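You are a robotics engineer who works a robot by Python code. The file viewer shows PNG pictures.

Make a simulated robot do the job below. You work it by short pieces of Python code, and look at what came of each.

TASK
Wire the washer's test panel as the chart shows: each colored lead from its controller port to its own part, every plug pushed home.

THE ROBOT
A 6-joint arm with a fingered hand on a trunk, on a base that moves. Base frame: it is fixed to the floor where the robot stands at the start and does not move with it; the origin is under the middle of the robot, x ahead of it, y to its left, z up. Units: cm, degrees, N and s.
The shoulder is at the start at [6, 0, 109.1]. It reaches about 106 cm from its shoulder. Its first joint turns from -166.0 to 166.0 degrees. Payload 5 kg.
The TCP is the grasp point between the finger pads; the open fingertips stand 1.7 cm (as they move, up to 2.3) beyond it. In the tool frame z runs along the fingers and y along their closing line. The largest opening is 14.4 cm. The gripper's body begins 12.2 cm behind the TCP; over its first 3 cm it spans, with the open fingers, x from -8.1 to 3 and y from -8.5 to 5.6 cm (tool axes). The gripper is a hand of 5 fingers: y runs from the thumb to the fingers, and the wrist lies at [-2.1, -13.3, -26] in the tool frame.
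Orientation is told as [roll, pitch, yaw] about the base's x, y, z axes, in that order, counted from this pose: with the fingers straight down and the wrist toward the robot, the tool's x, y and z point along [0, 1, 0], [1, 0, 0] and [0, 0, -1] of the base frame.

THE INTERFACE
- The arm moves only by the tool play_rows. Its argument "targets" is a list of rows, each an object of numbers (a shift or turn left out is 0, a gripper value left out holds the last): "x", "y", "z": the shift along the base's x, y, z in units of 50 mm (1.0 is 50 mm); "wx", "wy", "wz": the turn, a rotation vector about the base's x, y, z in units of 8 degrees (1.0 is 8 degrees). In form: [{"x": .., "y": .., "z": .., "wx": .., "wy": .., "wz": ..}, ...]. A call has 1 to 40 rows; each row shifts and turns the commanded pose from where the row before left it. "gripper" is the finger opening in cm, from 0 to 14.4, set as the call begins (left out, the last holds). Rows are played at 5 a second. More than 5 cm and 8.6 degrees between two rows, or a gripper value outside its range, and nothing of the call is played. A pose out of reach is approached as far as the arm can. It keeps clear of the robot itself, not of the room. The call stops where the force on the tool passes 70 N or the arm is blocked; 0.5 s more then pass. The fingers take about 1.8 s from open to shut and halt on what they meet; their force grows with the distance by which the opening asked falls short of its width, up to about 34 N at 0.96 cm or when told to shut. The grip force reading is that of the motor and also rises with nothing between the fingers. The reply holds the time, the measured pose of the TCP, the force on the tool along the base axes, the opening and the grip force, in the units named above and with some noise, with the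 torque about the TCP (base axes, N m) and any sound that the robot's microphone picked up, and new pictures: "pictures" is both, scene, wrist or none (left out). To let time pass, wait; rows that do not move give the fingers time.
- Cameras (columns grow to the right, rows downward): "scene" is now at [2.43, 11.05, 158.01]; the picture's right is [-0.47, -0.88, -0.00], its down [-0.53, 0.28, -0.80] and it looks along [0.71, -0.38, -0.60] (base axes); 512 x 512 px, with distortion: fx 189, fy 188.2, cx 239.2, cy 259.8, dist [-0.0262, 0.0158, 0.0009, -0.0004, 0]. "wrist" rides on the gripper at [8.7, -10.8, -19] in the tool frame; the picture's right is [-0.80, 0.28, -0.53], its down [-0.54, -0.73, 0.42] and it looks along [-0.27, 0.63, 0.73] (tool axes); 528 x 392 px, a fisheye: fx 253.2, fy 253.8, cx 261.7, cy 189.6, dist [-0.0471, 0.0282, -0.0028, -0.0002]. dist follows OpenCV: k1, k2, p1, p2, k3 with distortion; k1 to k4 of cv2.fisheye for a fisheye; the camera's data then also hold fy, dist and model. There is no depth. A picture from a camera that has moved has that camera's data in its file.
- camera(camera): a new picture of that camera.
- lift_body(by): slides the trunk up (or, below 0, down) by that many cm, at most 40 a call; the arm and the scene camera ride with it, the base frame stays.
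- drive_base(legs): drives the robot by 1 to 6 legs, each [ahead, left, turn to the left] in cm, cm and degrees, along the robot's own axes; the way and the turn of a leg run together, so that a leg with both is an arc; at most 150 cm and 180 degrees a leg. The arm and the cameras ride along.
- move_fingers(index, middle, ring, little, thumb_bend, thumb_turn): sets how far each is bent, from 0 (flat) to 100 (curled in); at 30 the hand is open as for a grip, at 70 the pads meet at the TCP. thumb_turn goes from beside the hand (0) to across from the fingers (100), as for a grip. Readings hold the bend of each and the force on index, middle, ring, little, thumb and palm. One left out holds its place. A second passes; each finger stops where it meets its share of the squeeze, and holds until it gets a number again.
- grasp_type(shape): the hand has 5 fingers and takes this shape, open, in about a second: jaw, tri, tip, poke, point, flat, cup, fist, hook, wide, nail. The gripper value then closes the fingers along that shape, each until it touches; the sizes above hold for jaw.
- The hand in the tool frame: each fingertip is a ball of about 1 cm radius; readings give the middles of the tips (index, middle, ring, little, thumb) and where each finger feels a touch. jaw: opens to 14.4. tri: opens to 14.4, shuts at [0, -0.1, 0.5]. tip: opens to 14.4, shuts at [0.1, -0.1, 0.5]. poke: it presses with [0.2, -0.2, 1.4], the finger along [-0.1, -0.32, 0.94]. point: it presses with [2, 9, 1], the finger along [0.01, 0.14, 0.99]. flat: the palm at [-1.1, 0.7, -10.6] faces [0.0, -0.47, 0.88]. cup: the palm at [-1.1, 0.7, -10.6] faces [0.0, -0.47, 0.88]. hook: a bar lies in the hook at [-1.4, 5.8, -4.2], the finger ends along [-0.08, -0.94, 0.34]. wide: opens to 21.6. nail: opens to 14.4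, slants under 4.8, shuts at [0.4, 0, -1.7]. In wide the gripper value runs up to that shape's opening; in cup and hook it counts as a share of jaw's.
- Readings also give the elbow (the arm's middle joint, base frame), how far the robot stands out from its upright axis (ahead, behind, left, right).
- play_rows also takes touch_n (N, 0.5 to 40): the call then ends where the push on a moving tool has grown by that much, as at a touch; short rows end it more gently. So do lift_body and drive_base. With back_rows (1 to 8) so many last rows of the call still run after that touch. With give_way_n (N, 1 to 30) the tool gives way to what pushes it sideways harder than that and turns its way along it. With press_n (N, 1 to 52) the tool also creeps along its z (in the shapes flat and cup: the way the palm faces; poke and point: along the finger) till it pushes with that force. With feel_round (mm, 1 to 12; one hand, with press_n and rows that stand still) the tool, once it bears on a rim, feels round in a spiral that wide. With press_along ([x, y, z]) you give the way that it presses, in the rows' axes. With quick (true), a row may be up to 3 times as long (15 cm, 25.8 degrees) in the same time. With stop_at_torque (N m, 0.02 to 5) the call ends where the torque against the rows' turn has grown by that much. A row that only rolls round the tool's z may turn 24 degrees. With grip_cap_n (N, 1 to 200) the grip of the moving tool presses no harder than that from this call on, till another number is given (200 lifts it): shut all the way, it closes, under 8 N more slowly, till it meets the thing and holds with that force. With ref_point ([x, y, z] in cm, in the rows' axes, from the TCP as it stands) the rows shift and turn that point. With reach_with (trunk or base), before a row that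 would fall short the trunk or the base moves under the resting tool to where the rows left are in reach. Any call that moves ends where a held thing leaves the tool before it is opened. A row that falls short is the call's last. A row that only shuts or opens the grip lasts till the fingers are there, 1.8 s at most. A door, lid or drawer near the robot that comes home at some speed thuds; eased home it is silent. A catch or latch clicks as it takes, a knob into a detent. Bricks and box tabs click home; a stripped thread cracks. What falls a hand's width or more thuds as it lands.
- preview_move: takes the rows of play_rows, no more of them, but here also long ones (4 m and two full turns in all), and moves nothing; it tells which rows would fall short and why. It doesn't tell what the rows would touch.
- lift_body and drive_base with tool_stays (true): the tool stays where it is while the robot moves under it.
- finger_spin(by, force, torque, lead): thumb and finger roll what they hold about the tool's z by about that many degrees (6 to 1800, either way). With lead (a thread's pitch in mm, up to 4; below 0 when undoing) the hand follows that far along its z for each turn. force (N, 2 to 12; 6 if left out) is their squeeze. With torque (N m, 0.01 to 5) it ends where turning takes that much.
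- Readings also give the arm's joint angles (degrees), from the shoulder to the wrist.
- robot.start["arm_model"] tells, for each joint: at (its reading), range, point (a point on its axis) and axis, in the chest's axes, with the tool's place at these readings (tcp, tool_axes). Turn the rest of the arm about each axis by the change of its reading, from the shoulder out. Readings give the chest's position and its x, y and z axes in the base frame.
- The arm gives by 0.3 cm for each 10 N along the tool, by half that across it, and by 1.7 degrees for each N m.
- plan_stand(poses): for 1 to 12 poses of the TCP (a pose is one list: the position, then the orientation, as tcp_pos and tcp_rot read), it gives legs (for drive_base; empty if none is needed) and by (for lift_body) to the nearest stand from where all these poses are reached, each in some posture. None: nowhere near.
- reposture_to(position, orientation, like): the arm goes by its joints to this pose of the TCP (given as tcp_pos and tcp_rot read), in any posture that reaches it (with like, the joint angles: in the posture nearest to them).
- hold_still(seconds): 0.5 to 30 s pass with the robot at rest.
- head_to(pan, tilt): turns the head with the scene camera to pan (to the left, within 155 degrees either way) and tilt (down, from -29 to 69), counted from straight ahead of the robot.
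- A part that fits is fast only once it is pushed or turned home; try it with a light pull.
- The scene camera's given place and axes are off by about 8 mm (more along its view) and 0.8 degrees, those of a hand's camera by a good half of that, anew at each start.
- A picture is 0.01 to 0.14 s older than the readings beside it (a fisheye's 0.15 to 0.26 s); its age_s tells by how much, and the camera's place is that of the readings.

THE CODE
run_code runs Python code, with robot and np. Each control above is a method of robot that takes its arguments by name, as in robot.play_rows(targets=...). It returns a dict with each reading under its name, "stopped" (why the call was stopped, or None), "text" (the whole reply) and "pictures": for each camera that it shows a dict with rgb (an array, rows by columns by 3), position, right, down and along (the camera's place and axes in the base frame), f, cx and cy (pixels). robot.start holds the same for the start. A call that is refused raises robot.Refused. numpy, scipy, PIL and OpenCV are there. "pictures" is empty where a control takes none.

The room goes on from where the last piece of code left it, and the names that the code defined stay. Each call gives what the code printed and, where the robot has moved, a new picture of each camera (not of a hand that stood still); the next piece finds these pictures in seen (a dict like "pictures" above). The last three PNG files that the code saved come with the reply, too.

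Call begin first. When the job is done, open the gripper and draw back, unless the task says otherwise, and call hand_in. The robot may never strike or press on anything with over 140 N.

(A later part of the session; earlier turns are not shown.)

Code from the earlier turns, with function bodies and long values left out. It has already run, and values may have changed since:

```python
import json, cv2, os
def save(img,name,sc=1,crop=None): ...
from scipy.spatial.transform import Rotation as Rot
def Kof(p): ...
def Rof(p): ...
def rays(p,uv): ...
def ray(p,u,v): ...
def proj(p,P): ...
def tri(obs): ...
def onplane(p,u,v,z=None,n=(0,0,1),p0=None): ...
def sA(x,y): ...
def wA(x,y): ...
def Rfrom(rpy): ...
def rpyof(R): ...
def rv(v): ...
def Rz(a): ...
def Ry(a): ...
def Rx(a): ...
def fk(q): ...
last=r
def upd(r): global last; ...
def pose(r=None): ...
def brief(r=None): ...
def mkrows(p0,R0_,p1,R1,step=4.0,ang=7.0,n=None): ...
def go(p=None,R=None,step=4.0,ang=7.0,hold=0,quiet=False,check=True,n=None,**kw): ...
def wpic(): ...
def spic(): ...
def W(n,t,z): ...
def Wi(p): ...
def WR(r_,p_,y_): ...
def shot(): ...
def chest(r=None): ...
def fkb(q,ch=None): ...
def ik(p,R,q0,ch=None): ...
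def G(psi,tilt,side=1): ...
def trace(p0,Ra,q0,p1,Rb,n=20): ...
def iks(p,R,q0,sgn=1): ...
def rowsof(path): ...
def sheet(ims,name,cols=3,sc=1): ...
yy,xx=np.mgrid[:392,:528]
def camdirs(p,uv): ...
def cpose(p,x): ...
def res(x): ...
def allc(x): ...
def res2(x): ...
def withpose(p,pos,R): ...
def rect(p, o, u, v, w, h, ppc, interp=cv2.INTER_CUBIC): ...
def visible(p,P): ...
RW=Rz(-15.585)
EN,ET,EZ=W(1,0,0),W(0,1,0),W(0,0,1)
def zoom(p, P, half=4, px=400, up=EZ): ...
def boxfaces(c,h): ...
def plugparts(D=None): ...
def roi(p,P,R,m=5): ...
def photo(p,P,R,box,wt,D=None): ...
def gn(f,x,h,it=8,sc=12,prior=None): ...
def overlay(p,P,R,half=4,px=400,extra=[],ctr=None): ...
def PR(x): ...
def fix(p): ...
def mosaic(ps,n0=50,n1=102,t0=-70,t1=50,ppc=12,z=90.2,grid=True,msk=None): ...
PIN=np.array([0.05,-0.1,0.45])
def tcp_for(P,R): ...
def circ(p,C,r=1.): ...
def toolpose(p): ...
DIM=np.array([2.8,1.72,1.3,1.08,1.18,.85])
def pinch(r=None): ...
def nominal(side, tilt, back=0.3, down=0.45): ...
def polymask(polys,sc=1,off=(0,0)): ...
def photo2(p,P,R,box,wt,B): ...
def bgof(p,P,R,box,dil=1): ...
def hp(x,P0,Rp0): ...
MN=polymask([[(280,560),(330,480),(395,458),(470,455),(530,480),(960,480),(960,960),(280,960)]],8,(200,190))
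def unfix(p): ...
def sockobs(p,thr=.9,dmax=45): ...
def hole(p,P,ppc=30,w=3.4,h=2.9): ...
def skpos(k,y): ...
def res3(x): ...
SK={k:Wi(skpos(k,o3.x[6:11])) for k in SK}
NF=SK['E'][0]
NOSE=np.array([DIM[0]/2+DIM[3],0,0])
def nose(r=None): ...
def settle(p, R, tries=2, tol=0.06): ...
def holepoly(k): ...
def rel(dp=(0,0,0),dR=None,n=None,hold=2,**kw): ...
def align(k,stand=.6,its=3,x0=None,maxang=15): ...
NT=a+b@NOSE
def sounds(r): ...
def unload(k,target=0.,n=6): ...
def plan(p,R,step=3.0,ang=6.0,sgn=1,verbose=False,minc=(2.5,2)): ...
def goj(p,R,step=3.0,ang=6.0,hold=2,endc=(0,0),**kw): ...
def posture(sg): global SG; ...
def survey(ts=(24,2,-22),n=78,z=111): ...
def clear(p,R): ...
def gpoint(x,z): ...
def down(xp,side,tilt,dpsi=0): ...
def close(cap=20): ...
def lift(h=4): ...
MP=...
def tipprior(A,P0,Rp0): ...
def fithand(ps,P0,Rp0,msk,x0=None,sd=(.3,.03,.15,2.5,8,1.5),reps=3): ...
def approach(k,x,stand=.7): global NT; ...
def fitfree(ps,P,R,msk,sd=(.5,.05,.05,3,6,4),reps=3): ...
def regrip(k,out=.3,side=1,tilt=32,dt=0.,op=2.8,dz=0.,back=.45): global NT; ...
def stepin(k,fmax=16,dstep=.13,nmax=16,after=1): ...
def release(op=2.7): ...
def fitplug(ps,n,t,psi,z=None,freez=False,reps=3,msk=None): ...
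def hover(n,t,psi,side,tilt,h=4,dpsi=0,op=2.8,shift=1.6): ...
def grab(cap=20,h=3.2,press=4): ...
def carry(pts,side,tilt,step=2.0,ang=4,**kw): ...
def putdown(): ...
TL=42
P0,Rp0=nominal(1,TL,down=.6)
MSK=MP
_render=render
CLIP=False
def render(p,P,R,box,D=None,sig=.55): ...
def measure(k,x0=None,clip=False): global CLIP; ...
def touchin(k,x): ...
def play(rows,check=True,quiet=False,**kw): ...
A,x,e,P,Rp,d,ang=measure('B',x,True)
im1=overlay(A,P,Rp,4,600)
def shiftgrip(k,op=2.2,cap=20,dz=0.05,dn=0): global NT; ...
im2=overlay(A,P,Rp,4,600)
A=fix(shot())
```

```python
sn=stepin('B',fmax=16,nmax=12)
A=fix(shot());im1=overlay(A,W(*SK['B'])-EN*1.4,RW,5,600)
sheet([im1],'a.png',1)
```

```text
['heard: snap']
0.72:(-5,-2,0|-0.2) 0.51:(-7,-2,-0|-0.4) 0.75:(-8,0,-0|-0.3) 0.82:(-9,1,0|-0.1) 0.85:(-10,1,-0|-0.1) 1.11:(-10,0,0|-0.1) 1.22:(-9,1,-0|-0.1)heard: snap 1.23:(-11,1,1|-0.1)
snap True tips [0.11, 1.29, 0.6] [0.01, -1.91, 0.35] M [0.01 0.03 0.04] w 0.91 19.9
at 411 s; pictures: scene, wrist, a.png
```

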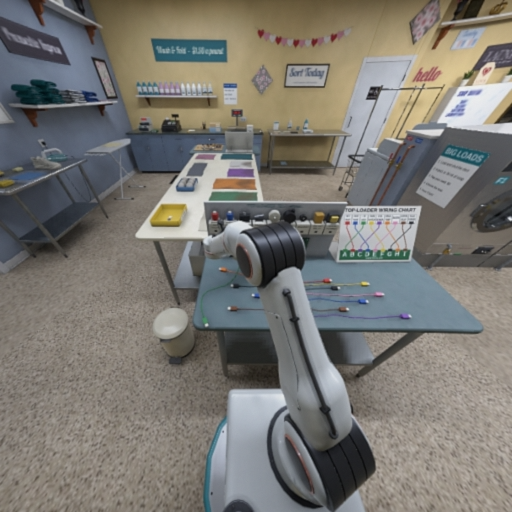

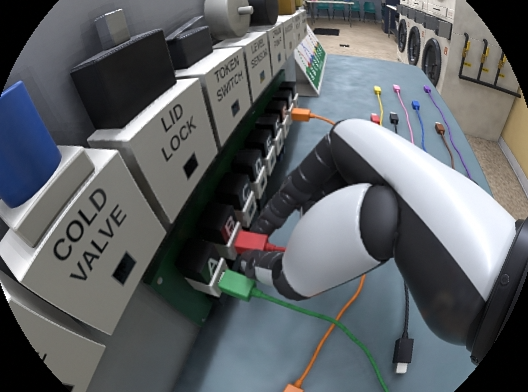

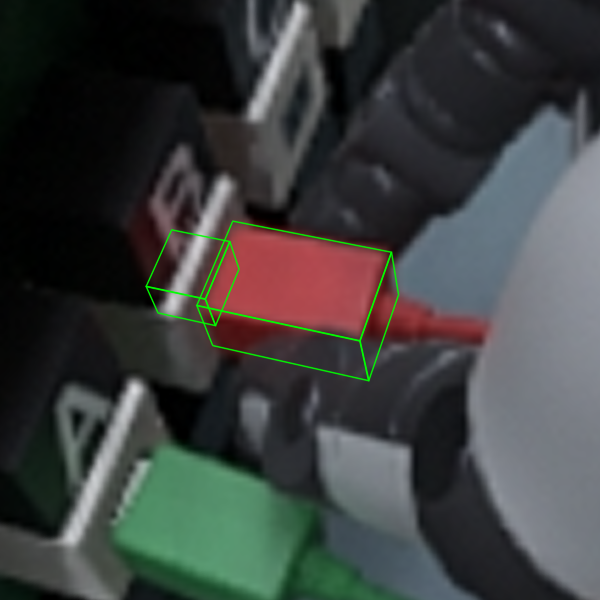

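```python
unload('B',2.5)
def release(op=2.1,dt=0):
    r=upd(robot.play_rows(targets=mkrows(np.zeros(3),np.eye(3),W(0,dt,0),np.eye(3),n=2)+[{}]*2,gripper=op));print('open',r['width'],r['finger forces'],Wi(r['mean force']))
    rel(W(-.3,0,2));rel(W(-3,0,3))
    print('released',pinch(),last['width'],Wi(last['mean force']))
release(2.1,-.15)
R=G(0,30,1);go(tcp_for(W(90.5,24,104),R),R,step=1.5,ang=3,hold=3,gripper=2.8,quiet=True)
A=fix(shot());sheet([overlay(A,W(*SK[k])-EN*1.4,RW,4,600) for k in 'AB'],'a.png',2)
```

```text
unload [ 0.93 -0.24 -0.02] [ 1.55  0.39 -0.03] []
open 2.19 [0.1, 0.0, 0.0, 0.1, 3.5, 0.0] [-1.13 -2.29  1.46]
released [ 91.36  25.68 103.5 ] 2.33 [-0.37  0.08  0.15]
at 421 s; pictures: scene, wrist, a.png
```

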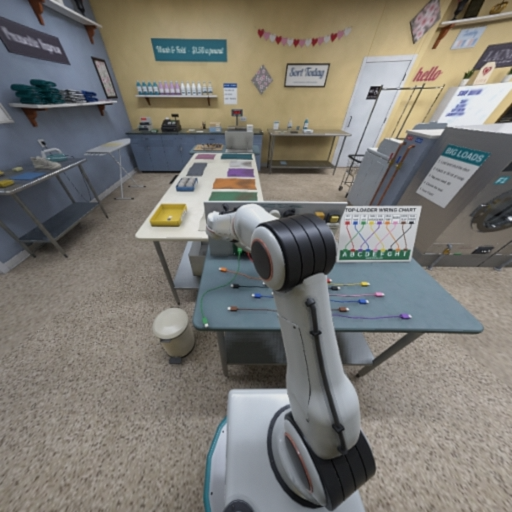

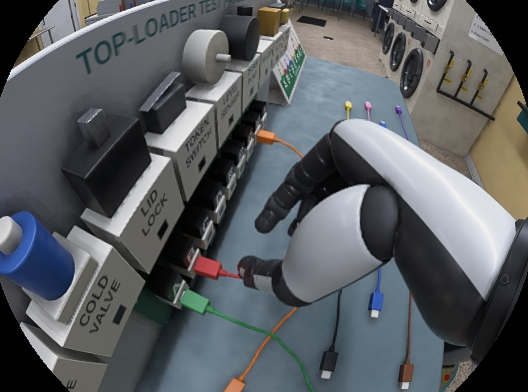

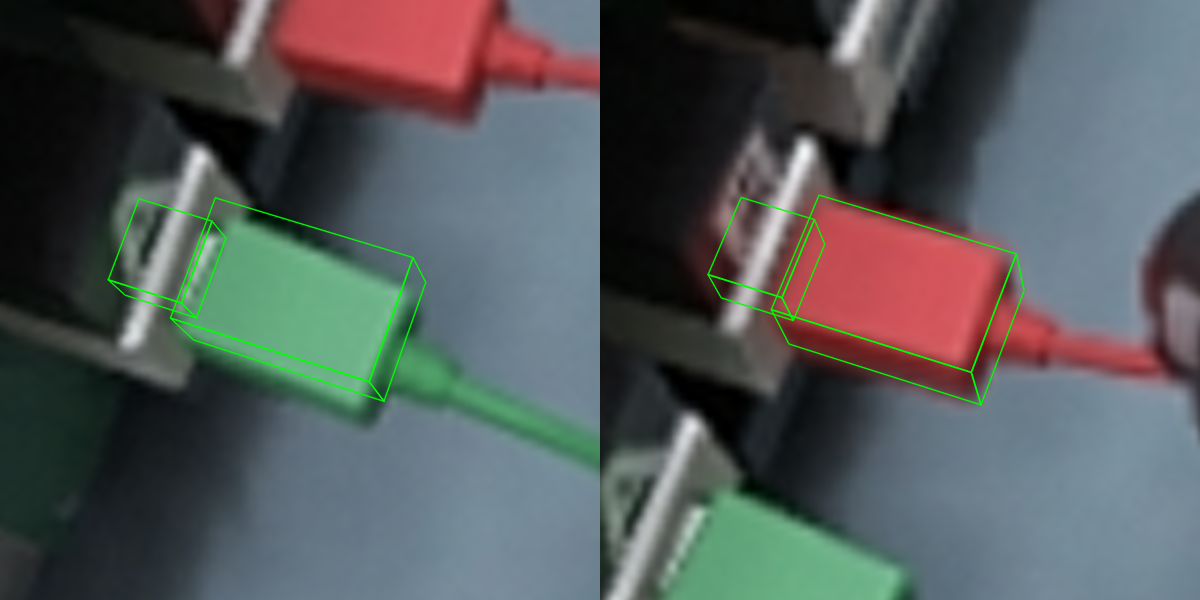

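```python
def behind(k,out,side,tilt,dt=0,h=.95,direct=False):
    global NT
    R=G(0,tilt,side);Pp=SK[k]+[-out-2.8-1.0-.45,dt,h]
    if not direct: goj(tcp_for(W(*(Pp+[-.3,0,2.0])),R),R,step=1.5,ang=3,hold=1,quiet=True)
    r=upd(robot.play_rows(targets=[{}]*4,gripper=0,grip_cap_n=8))
    rel(W(*(Pp+[0,0,1.2]-pinch())))
    r=play(mkrows(np.zeros(3),np.eye(3),W(*(Pp-pinch())),np.eye(3),n=6)+[{}]*2,check=False,quiet=True,touch_n=2.5)
    print('behind',pinch()-SK[k],r['finger forces'],Wi(r.get('mean force',r['contact_force'])),r['fingertips'][0],r['fingertips'][4])
    NT=PIN+pose()[1].T@W(1.0+2.8+1.1,0,-h)
def pushrear(k,fmax=15,dstep=.14,nmax=20,dt0=0,after=1):
    snap=False;log=[];na=0;F=np.zeros(3)
    for i in range(nmax):
        # aim the force a little downward, at the socket's middle
        dz=np.clip((F[2]+.15*F[0])*.04,-.07,.07) if F[0]<-2 else 0
        r=rel(W(dstep,np.clip(F[1]*.03,-.06,.06) if F[0]<-2 else 0,dz),n=1,hold=2);F=Wi(r['mean force']);sn=sounds(r)
        snap=snap or any('snap' in a or 'click' in a for a in sn);na+=snap
        dx=r['fingertips'][4][0]-r['fingertips'][0][0];d=nose()-SK[k]
        log.append('%.2f,%.2f,%.2f:(%.0f,%.0f,%.0f|%.1f)%s'%(*d,*F,dx,''.join(sn)))
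        if -F[0]>fmax or r['stopped'] or na>after or (snap and -F[0]>12.5) or abs(dx)>.9 or d[0]>1.9: break
    print(' '.join(log));print('snap',snap,'tips',r['fingertips'][0],r['fingertips'][4],r.get('touch'));return snap
behind('A',.2,1,45,dt=.25)
A=fix(shot());im1=overlay(A,W(*SK['A'])-EN*1.4,RW,5,600)
pushrear('A')
A=fix(shot());sheet([im1,overlay(A,W(*SK['A'])-EN*1.4,RW,5,600)],'a.png',2)
```

```text
behind [-4.54  0.16  0.87] [0.1, 0.0, 0.1, 0.1, 0.0, 0.0] [-0.02 -0.27 -0.01] [0.31, 0.8, 0.67] [-0.1, -0.93, 0.35]
0.61,0.21,-0.18:(-0,0,1|-0.4) 0.70,0.27,0.10:(0,0,-0|-0.4) 0.74,0.29,0.07:(-0,1,0|-0.4) 0.81,0.19,-0.10:(-3,-0,1|-0.4) 0.92,0.20,-0.01:(-5,-0,1|-0.3) 0.95,0.19,0.00:(-6,-1,1|-0.2) 0.99,0.19,0.05:(-7,-0,1|-0.2) 1.16,0.11,0.03:(-9,-1,2|-0.2) 1.25,-0.03,0.14:(-9,-1,2|-0.2) 1.25,0.08,0.29:(-10,-1,3|-0.3) 1.30,0.07,0.34:(-11,0,3|-0.4) 1.48,0.12,0.47:(-12,-0,4|-0.7) 1.80,0.18,0.48:(-12,-0,4|-0.8) 1.78,0.20,0.52:(-12,0,4|-0.9)
snap False tips [0.36, 0.42, 0.64] [-0.55, -0.71, 0.39] [[-0.24, 0.57, 1.11], None, None, None, [-0.22, -0.62, 1.12]]
at 441 s; pictures: scene, wrist, a.png
```

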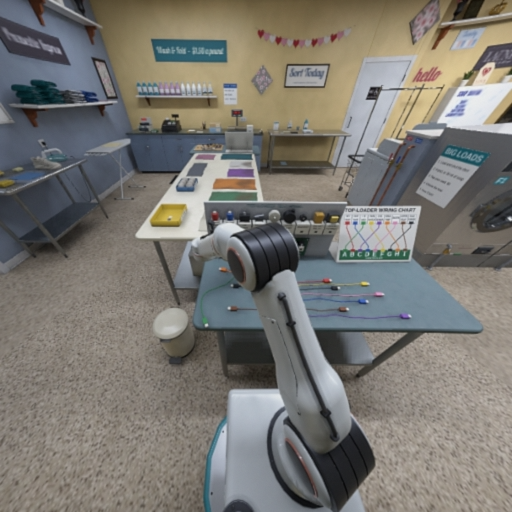

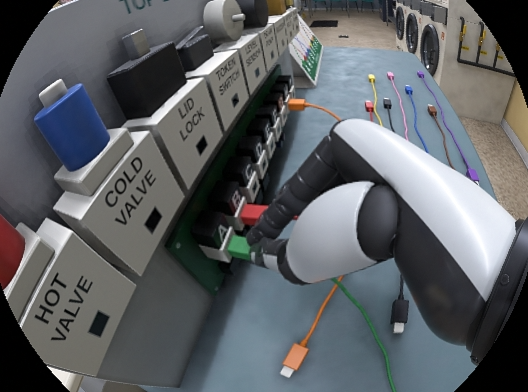

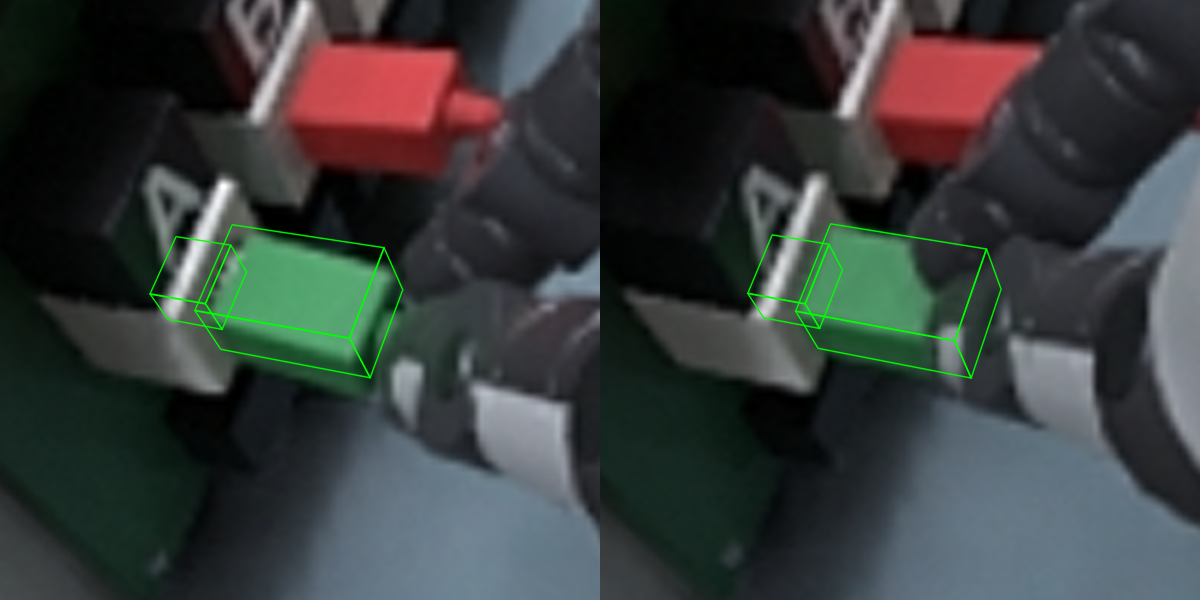

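```python
rel(W(-1.5,0,.6));rel(W(-2,0,3),gripper=2.8)
R=G(0,30,1);go(tcp_for(W(90.5,24,104),R),R,step=1.5,ang=3,hold=3,gripper=2.8,quiet=True)
A=fix(shot());sheet([overlay(A,W(*SK[k])-EN*1.4,RW,4,500) for k in 'AB'],'b.png',2)
rel(W(-6,0,5))
goj(W(68,36,108),WR(0,0,-30),quiet=True);A=fix(shot())
SV=[A]+survey((24,0,-22));save(mosaic(SV,z=90.4,t0=-50),'a.png')
```

```text
at 462 s; pictures: scene, wrist, b.png, a.png
```

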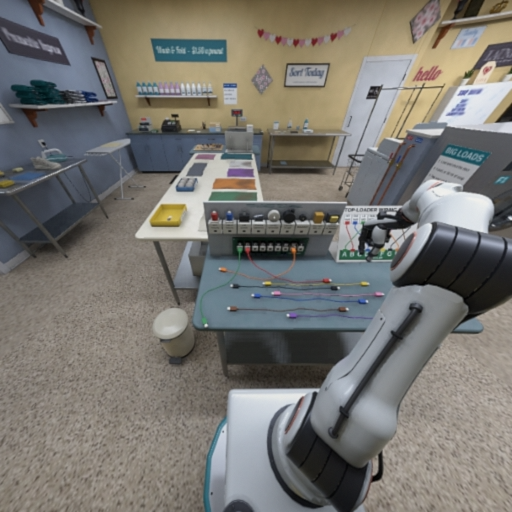

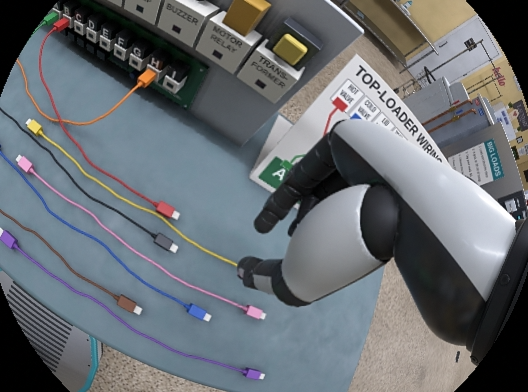

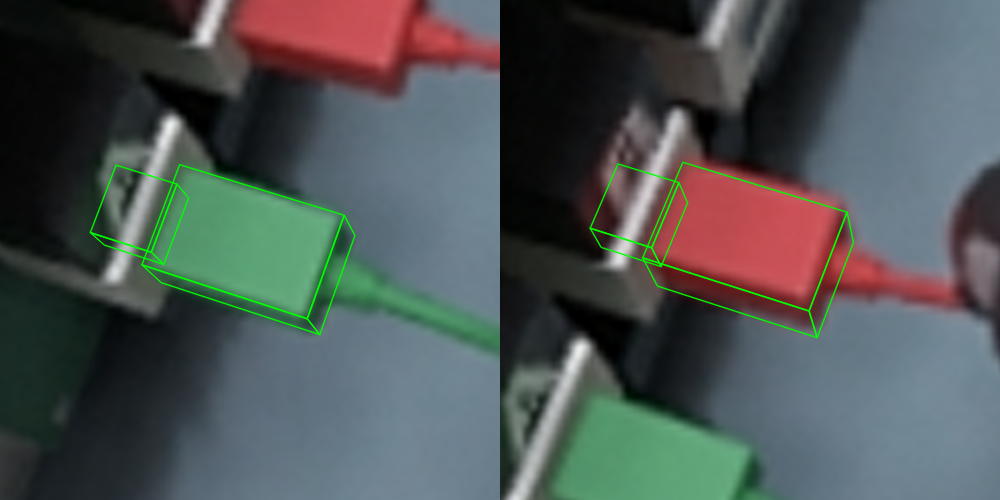

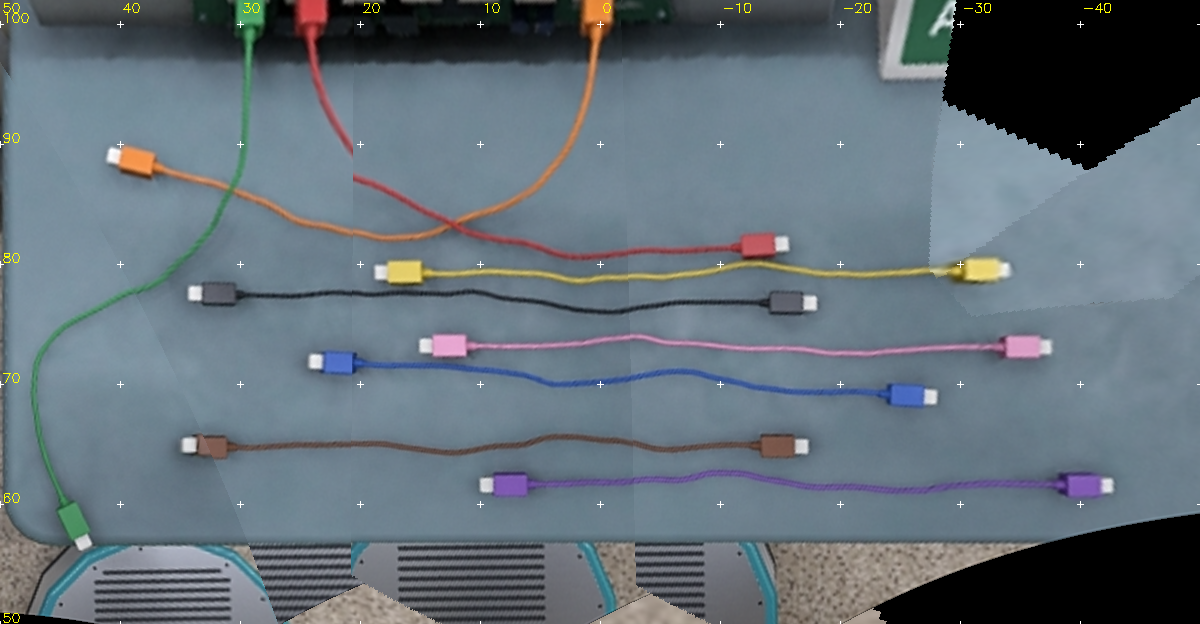

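```python
def pick(n,t,psi,side,tilt,dpsi=0,op=2.8,pre=(-2,0,10),h=4):
    global P0,Rp0,MSK
    R=G(psi+dpsi,tilt,side);goj(tcp_for(W(n+pre[0],t+pre[1],91.3+pre[2]),R),R,quiet=True,gripper=op)
    A,xp=hover(n,t,psi,side,tilt,h=h,dpsi=dpsi,op=op);im1=overlay(A,*PR(xp),4,450)
    if np.hypot(xp[0]-n,xp[1]-t)>1.2 or abs(xp[3]-psi)>15: save(im1,'a.png');raise RuntimeError('fit far off')
    down(xp,side,tilt,dpsi);A3=fix(shot());im2=overlay(A3,*PR(xp),4,450)
    if pinch()[2]>91.68: sheet([im1,im2],'a.png',2);raise RuntimeError('stopped high')
    A=grab();P0,Rp0=nominal(side,tilt,down=.6);MSK=MP if side==1 else MN
    x,e,wp=fithand([A],P0,Rp0,MSK);print('inhand',x,round(e,1))
    sheet([im1,im2,overlay(A,*wp(A,x),4,450)],'a.png',3);return x
xr,e=fitplug([SV[2],SV[3]],81.6,-13.2,-88);print(xr,e)
posture(-1)
x=pick(xr[0],xr[1],xr[3],-1,45)
```

```text
[ 81.36 -13.19  90.62 -86.65] 5.920215008360517
t 469.3 pos [66.38, -15.44, 116.03] rot [-35.2, 0.0, -15.3] F [0.7, 0.5, 0.1] M [0.04, 0.02, -0.01] w 2.61 gf 0.0 ff [0.0, 0.1, 0.0, 0.0, 0.0, 0.1] q [-2.6, -18.2, 0.0, 128.1, 142.5, -46.9, -145.9] 
plug [ 81.47 -13.21  90.62 -86.08] 10.1 q [14.7, 20.8, 0.0, 121.6, 63.2, -30.1, -88.5]
down [ 81.52 -12.97  91.25] want [ 81.45 -12.91  91.2 ] F [-0.24 -0.2  -0.19] [0.01, 0.01, -0.01] [0.1, 0.1, 0.0, 0.0, 0.0, 0.0] [-0.01, 2.4, 0.55] [-0.01, -2.58, 0.35]
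closed [ 81.48 -12.88  91.25] 0.79 [24.3, 0.1, 0.0, 0.0, 19.5, 0.0] [[0.04, 1.21, 0.94], None, None, None, [0.01, -0.81, 0.49]] [0.82 0.34 4.6 ]
lifted [ 81.35 -12.88  94.25] 0.92 [11.1, 0.0, 0.0, 0.0, 11.2, 0.0] [[0.12, 0.92, 0.68], None, None, None, [-0.06, -0.89, 0.45]] [0.09, 1.58, 0.6] [0.0, -1.75, 0.48] None
inhand [ 0.02  0.06 -0.03 -1.26  3.43  2.27] 8.0
at 484 s; pictures: scene, wrist, a.png
```

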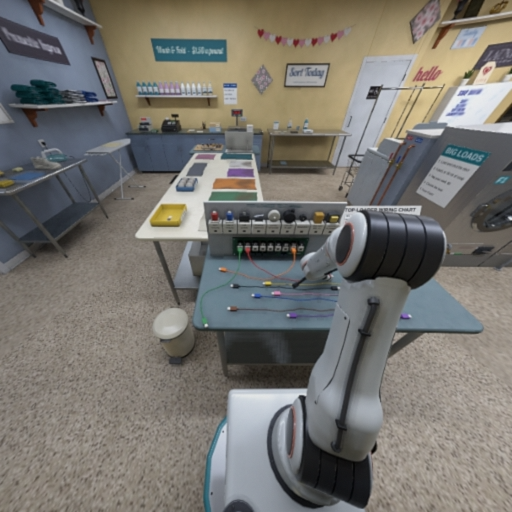

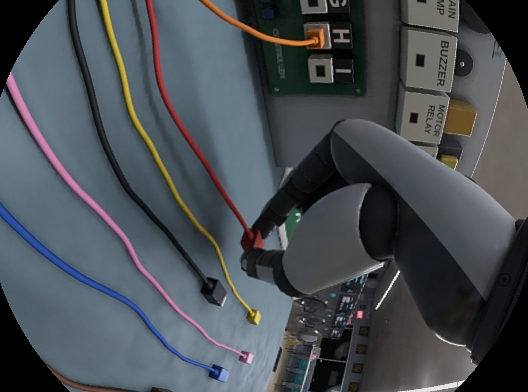

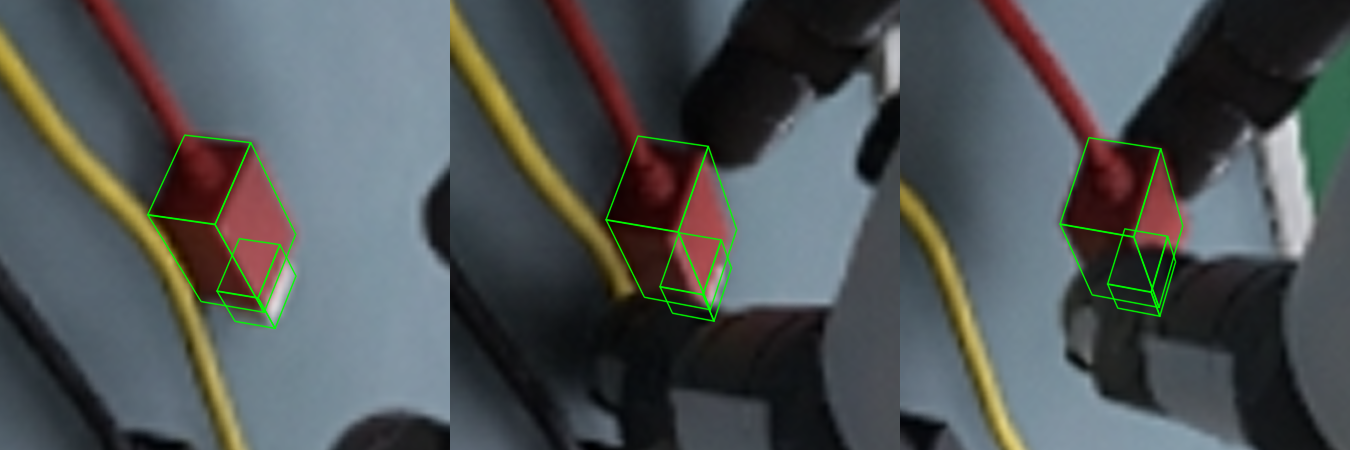

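```python
carry([(80,-7,106,-86),(78,10,117,-50),(81,31,116,-15),(88,41.9,110.1,0)],-1,45)
A,x,e,P,Rp,d,ang=measure('U1',x);print(x,e,d,ang)
save(overlay(A,P,Rp,4,600),'a.png');save(spic()['rgb'],'b.png',5,(180,190,340,340))
```

```text
carry [ 80.08  -6.99 106.03] 0.65 11.0 [-0.47  0.18 -0.2 ] [7.4, 8.2, 0.0, 119.6, 100.5, -30.6, -124.1]
Traceback (most recent call last):
  File "code70", line 2, in <module>
    carry([(80,-7,106,-86),(78,10,117,-50),(81,31,116,-15),(88,41.9,110.1,0)],-1,45)
    ~~~~~^^^^^^^^^^^^^^^^^^^^^^^^^^^^^^^^^^^^^^^^^^^^^^^^^^^^^^^^^^^^^^^^^^^^^^^^^^^
  File "code59", line 4, in carry
    R=G(psi,tilt,side);r=goj(tcp_for(W(n,t,z),R),R,step=step,ang=ang,hold=0,quiet=True,**kw)
                         ~~~^^^^^^^^^^^^^^^^^^^^^^^^^^^^^^^^^^^^^^^^^^^^^^^^^^^^^^^^^^^^^^^^
  File "code39", line 35, in goj
    path,c=plan(p,R,step,ang,SG)
           ~~~~^^^^^^^^^^^^^^^^^
  File "code39", line 6, in plan
    if q1 is None: raise RuntimeError('no ik')
                   ^^^^^^^^^^^^^^^^^^^^^^^^^^^
RuntimeError: no ik
at 486 s; pictures: scene, wrist
```

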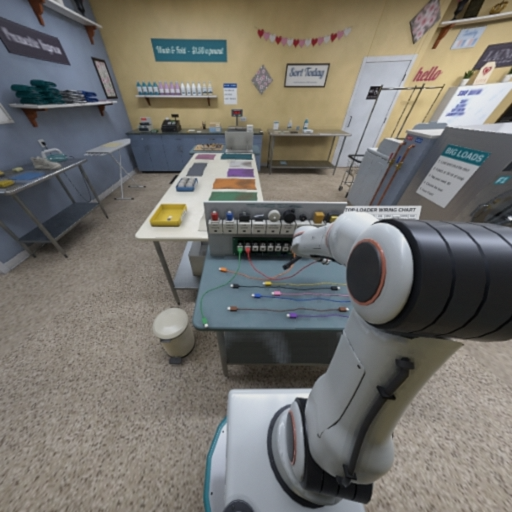

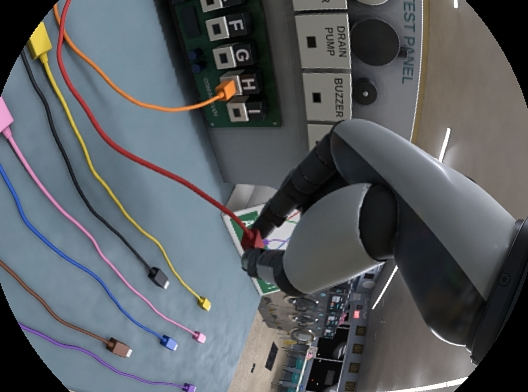

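```python
for w in [(80,-3,108,0),(80,12,114,0),(82,30,113,5),(88,41.9,110.1,0)]:
    R=G(w[3],45,-1);print(iks(tcp_for(W(*w[:3]),R),R,last['joint angles'],-1))
carry([(81,-3,108,0),(80,12,114,0),(82,30,113,5),(88,41.9,110.1,0)],-1,45)
A,x,e,P,Rp,d,ang=measure('U1',x);print(x,e,d,ang)
save(overlay(A,P,Rp,4,600),'a.png');save(spic()['rgb'],'b.png',5,(180,190,340,340))
```

```text
[ 37.61  16.76   0.   105.44 -94.72 -80.05  29.13]
[ 21.56   1.94   0.   114.89 -96.8  -67.49  37.19]
[ -0.68   3.25   0.   114.88 -98.22 -50.01  38.16]
[ -15.73   15.43    0.    103.99 -101.05  -30.08   41.17]
hyb 0 0 25 clear [ 2.98 10.91] q1 [ 37.  18.   0. 104. -95. -80.  30.]
carry [ 80.86  -3.22 107.89] 0.67 21.6 [-0.11  0.39  0.2 ] [37.0, 17.8, 0.0, 103.9, -95.1, -79.6, 29.9]
carry [ 79.88  12.17 114.03] 0.66 10.5 [ 0.14  0.25 -0.8 ] [21.3, 1.4, 0.0, 115.1, -97.1, -67.0, 37.5]
carry [ 82.08  30.06 112.81] 0.69 17.8 [ 0.15 -0.17  0.3 ] [-0.8, 3.2, 0.0, 114.7, -98.7, -49.9, 38.7]
carry [ 88.14  41.83 110.2 ] 0.78 11.1 [ 0.12 -0.07  0.6 ] [-15.5, 15.2, 0.0, 103.8, -101.3, -30.4, 41.6]
[ 0.29  0.16 -0.21 -4.28  4.33  3.06] 10.78340862496914 [-5.49  0.35 -0.17] [-4.17  4.29  3.09]
at 502 s; pictures: scene, wrist, a.png, b.png
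```

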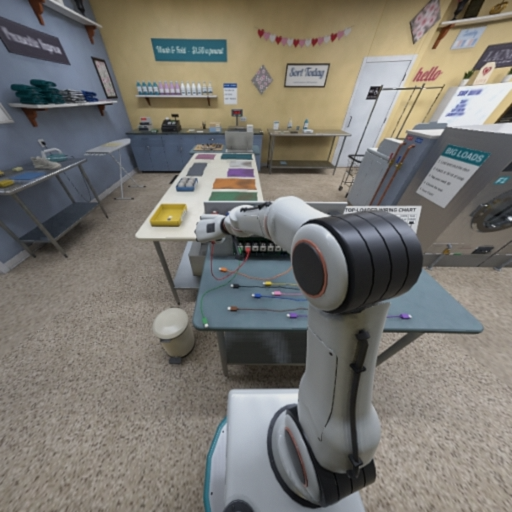

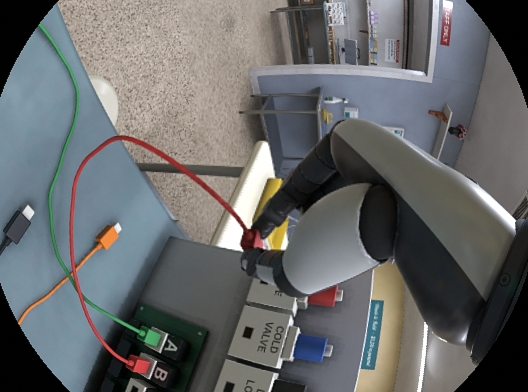

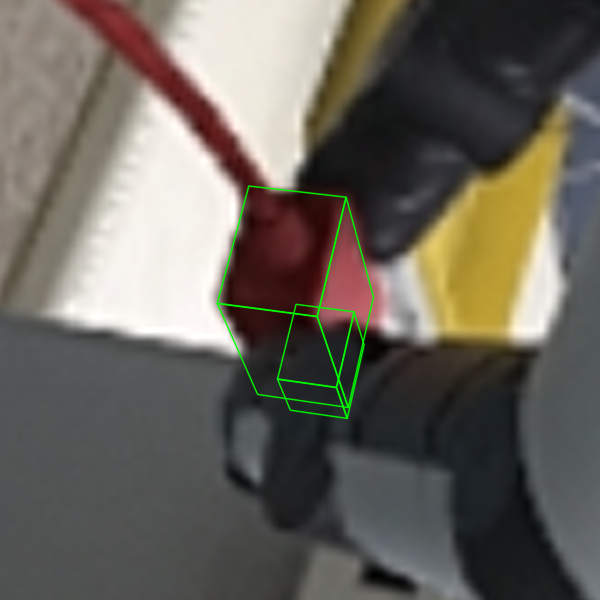

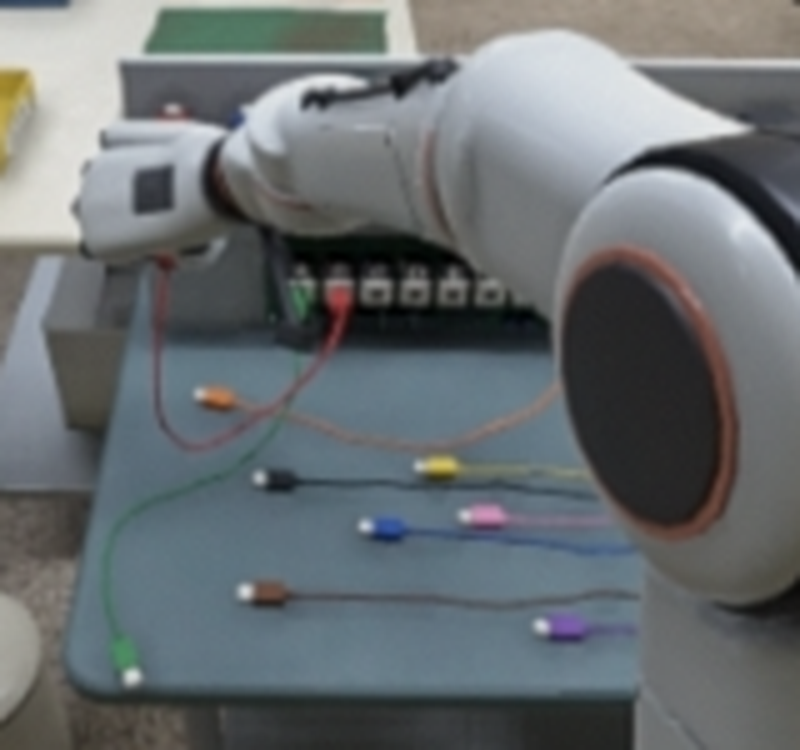

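```python
x=np.array([.1,.05,-.1,-2,2,2.])
A,x,P,Rp=approach('U1',x);im1=overlay(A,P,Rp,4,600,extra=[holepoly(k) for k in ('U1','U2')])
A,x,P,Rp,d=touchin('U1',x)
sheet([im1,overlay(A,P,Rp,4,600,extra=[holepoly(k) for k in ('U1','U2')])],'a.png',2)
```

```text
clear at home [20.   1.7]
inhand [ 0.31  0.17 -0.14 -5.86  0.39  1.19] 9.4 nose [-1.48 -0.16  0.28] ang [-1.43 -3.59 -2.08] tips [0.23 1.7  0.73] [-0.09 -1.62  0.51]
inhand [ 0.17  0.16 -0.16 -3.37  5.59  2.  ] 8.1 nose [-0.88 -0.09 -0.15] ang [2.26 4.73 0.79] tips [0.11 1.66 0.66] [ 0.01 -1.59  0.45]
inhand [ 0.2   0.15 -0.09 -4.54  2.26  0.88] 10.7 nose [-0.58 -0.06  0.09] ang [-1.12 -3.21 -1.59] tips [0.11 1.66 0.66] [-0.1  -1.61  0.34]
touch: kin [ 0.24 -0.02  0.26] vis [0.18 0.05 0.23] [-2.57 -4.99 -0.71] inhand [ 0.23  0.09 -0.01 -5.9   0.48  1.77] 8.4 F [-1.35  0.17 -0.62] M [ 0.01 -0.01 -0.01]
at 512 s; pictures: scene, wrist, a.png
```

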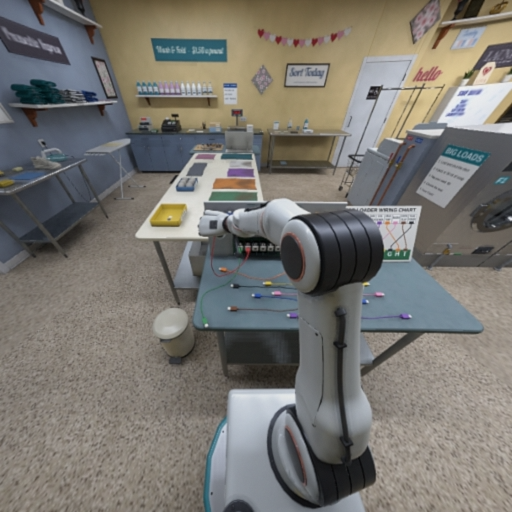

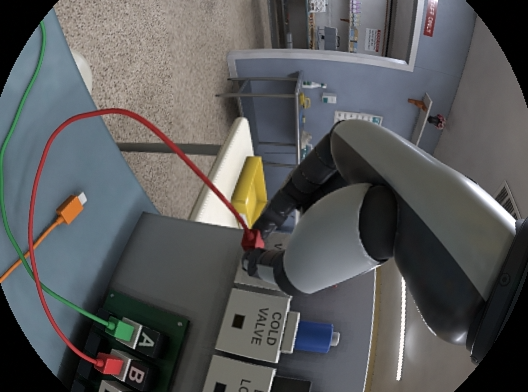

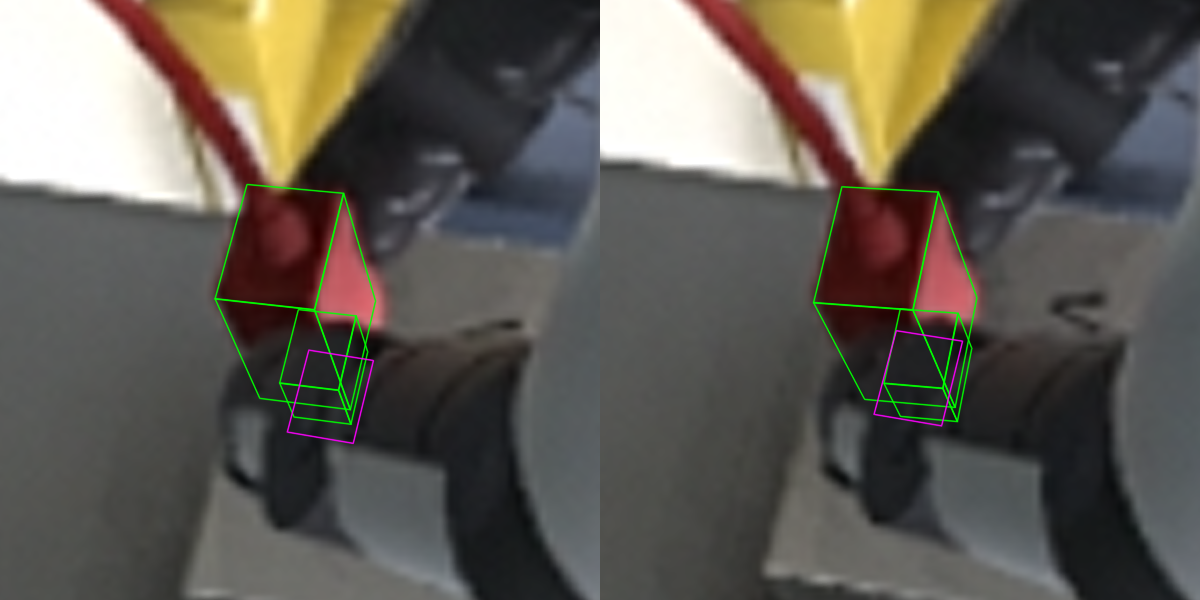

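```python
rel(W(-.7,0,0))
As=[fix(shot()) for _ in range(3)]
def bgof(p,P,R,box,dil=None):
    dil=DIL if dil is None else dil
    x0,y0,x1,y1=box;fg=(render(p,P,R,box)[0]<.97).astype(np.uint8)
    if dil: fg=cv2.dilate(fg,np.array([[0,1,0],[1,1,1],[0,1,0]],np.uint8),iterations=dil)
    return cv2.inpaint(np.ascontiguousarray(p['rgb'][y0:y1,x0:x1]),fg,2,cv2.INPAINT_TELEA).astype(float)
ims=[]
for DIL in (1,2):
    for x0 in (None,[.2,.1,-.1,-5,-5,2],[.2,.1,-.1,-5,5,2]):
        x,e,wp=fithand(As,P0,Rp0,MSK,x0,reps=4);P,Rp=wp(As[0],x);print(DIL,x,round(e,2),Wi(P+Rp@NOSE)-SK['U1']);ims.append(overlay(As[0],P,Rp,2.2,450))
print(tipprior(As[0],P0,Rp0))
sheet(ims,'a.png',3)
```

```text
1 [ 0.22  0.13 -0.06 -5.03  1.77  4.11] 9.76 [-0.65  0.25  0.2 ]
1 [ 0.2   0.12 -0.05 -5.03  1.65  4.03] 9.64 [-0.66  0.24  0.21]
1 [ 0.22  0.16 -0.09 -4.81  3.04  5.09] 8.76 [-0.63  0.33  0.11]
2 [ 0.21  0.13 -0.06 -4.99  2.03  4.18] 10.8 [-0.65  0.26  0.18]
2 [ 0.22  0.14 -0.06 -4.99  1.87  4.09] 10.68 [-0.64  0.26  0.19]
2 [ 0.19  0.13 -0.06 -4.99  2.08  4.3 ] 10.84 [-0.67  0.26  0.18]
[ 0.11  0.08 -0.21 -5.14  0.    1.96]
at 514 s; pictures: scene, wrist, a.png
```

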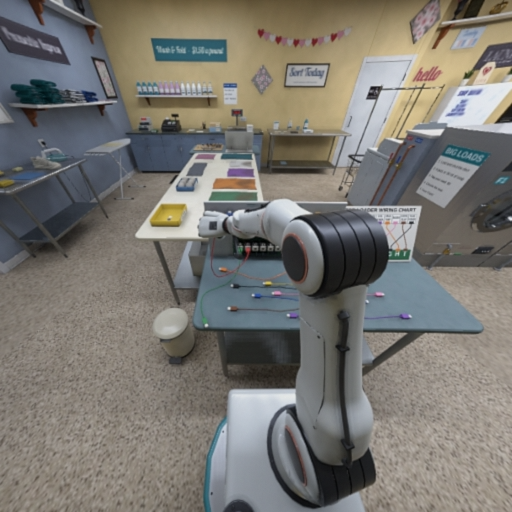

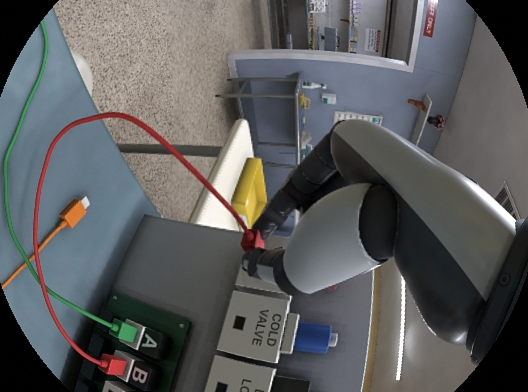

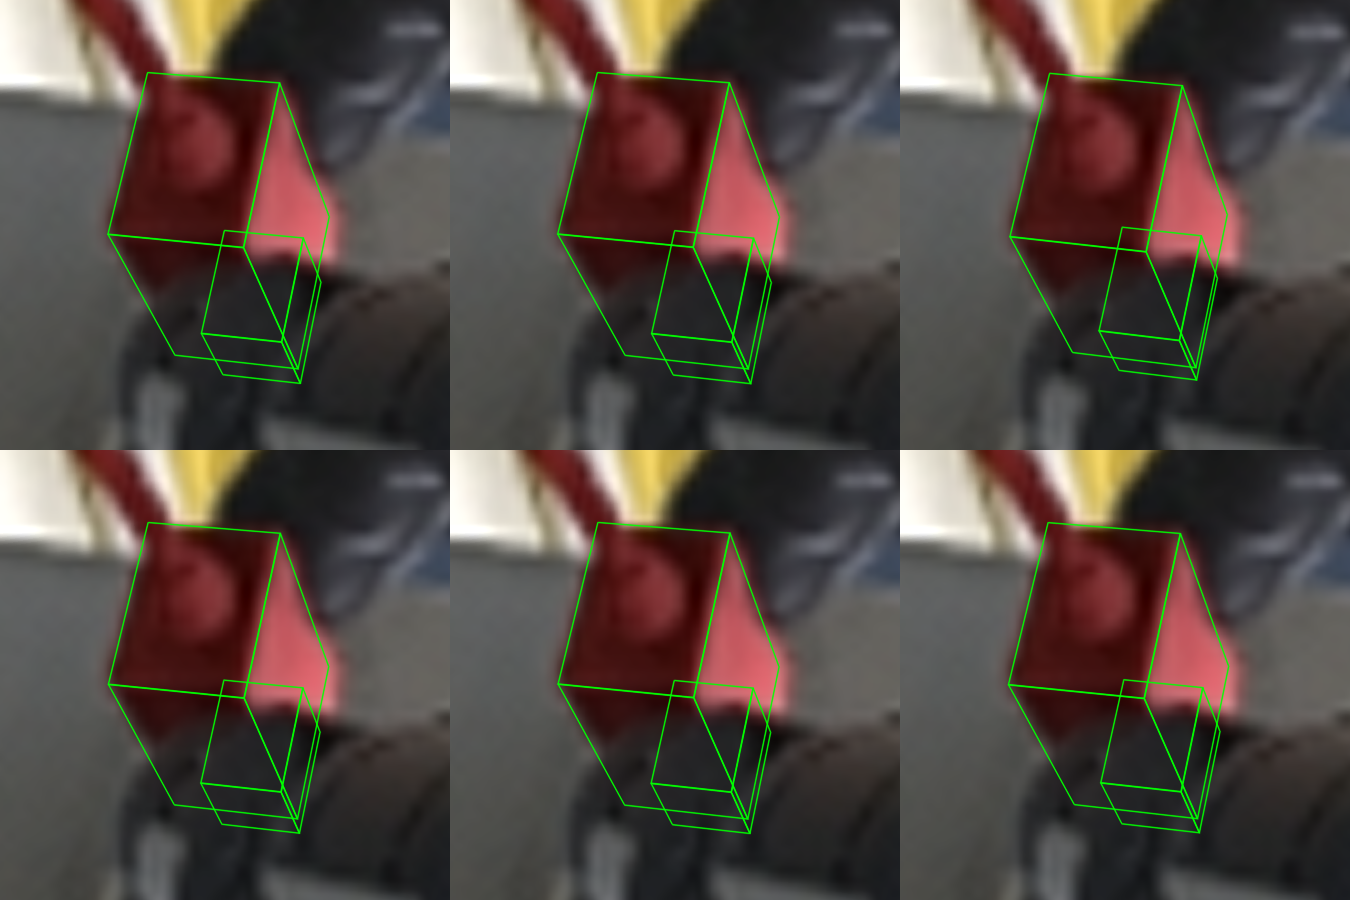

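```python
DIL=1
tp,tR=toolpose(As[0]);c=proj(As[0],tp+tR@np.array([0.1,0.85,0.55]));print(c)
MN0=MN.copy();MN=MN0.copy();MN[np.hypot(xx-c[0],yy-c[1])<5.5]=0;MSK=MN
ims=[]
for x0 in (None,[.2,.1,-.1,-5,-5,2],[.2,.1,-.1,-5,5,2]):
    x,e,wp=fithand(As,P0,Rp0,MSK,x0,reps=4);P,Rp=wp(As[0],x);print(x,round(e,2),Wi(P+Rp@NOSE)-SK['U1'],np.degrees(Rot.from_matrix(RW.T@Rp).as_rotvec()));ims.append(overlay(As[0],P,Rp,2.2,450))
B_=dict(As[0]);B_['rgb']=np.where(MN[...,None]>200,As[0]['rgb'],np.uint8([0,0,200]));ims.append(overlay(B_,P,Rp,2.2,450))
sheet(ims,'a.png',4)
```

```text
[259.31 234.9 ]
[ 0.1   0.11  0.02 -2.16  1.52  5.37] 8.18 [-0.77  0.29  0.28] [ 0.91 -4.07  3.05]
[ 0.06  0.09  0.04 -2.12  1.59  5.45] 8.16 [-0.81  0.27  0.29] [ 0.94 -4.    3.14]
[ 0.05  0.09  0.03 -1.5   2.06  5.89] 7.36 [-0.83  0.3   0.27] [ 1.55 -3.55  3.62]
at 514 s; pictures: a.png
```

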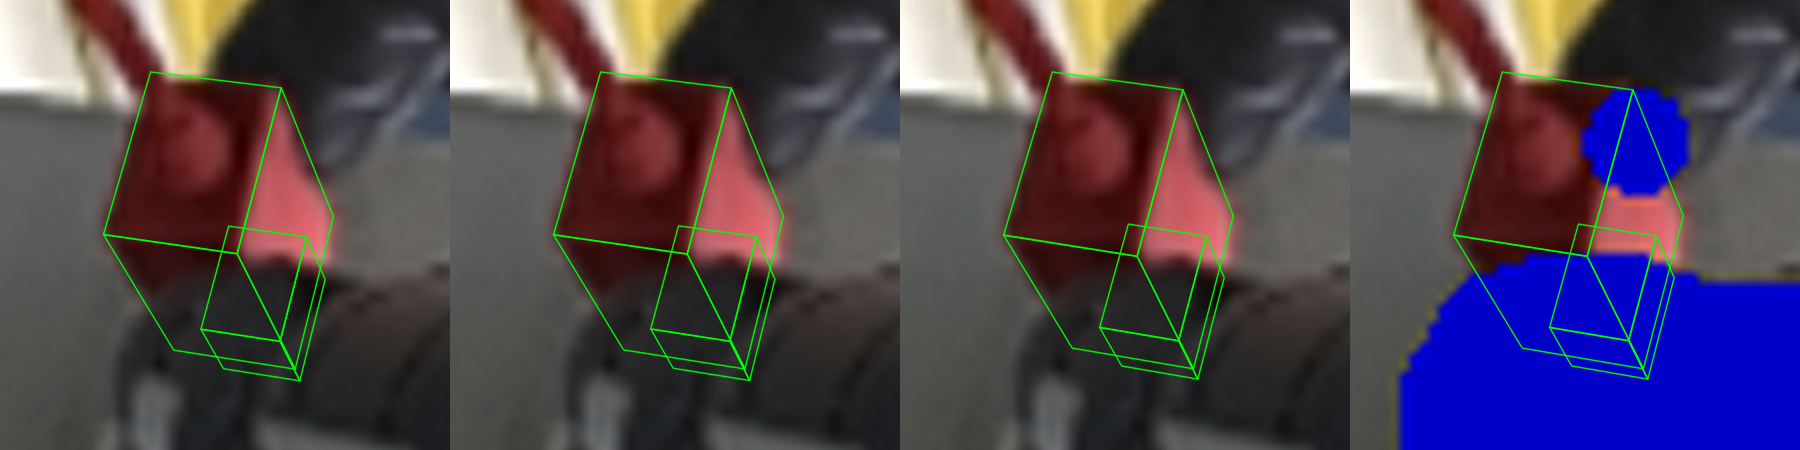

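```python
MN=MN0.copy();MN[np.hypot(xx-263,yy-235)<3.8]=0;MSK=MN
def fithand(ps,P0,Rp0,msk,x0=None,sd=(.2,.03,.12,2.,4,1.),reps=3):
    pr=np.mean([tipprior(p,P0,Rp0) for p in ps],0)
    x=pr.copy() if x0 is None else np.array(x0,float)
    def wp(p,x):
        tp,tR=toolpose(p);a,b=hp(x,P0,Rp0);return tp+tR@a,tR@b
    for rep in range(reps):
        Bx=[roi(p,*wp(p,x),m=6) for p in ps];Wt=[(msk[b[1]:b[3],b[0]:b[2]]>200)/np.sqrt(len(ps)) for b in Bx];Bg=[bgof(p,*wp(p,x),b) for p,b in zip(ps,Bx)]
        x,e=gn(lambda x:np.concatenate([photo2(p,*wp(p,x),b,w,g) for p,b,w,g in zip(ps,Bx,Wt,Bg)]),x,[.04,.04,.04,2,2,2],6,sc=12/np.sqrt(len(ps)),prior=(pr,sd))
    return x,e,wp
A,x,P,Rp=align('U1',.7,its=1);a,b=hp(x,P0,Rp0);NT=a+b@NOSE
im1=overlay(A,P,Rp,3,500)
A,x,P,Rp,d=touchin('U1',x)
sheet([im1,overlay(A,P,Rp,3,500,extra=[holepoly('U1')])],'a.png',2)
```

```text
inhand [ 0.17  0.1   0.   -4.64  0.22  3.42] 9.3 nose [-0.7   0.17  0.32] ang [-1.5  -5.26  0.95] tips [0.16 1.64 0.63] [-0.13 -1.67  0.5 ]
inhand [ 0.27  0.14 -0.11 -4.    2.57  1.27] 7.9 nose [-0.47 -0.1  -0.15] ang [ 0.91  2.34 -1.95] tips [0.09 1.7  0.69] [-0.13 -1.67  0.5 ]
touch: kin [ 0.57 -0.09 -0.32] vis [ 0.32 -0.05  0.07] [-1.66 -1.64 -2.36] inhand [ 0.18  0.13  0.02 -6.53 -1.66  0.91] 7.2 F [-1.18  0.77  0.17] M [ 0.02 -0.01  0.02]
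at 519 s; pictures: scene, wrist, a.png
```

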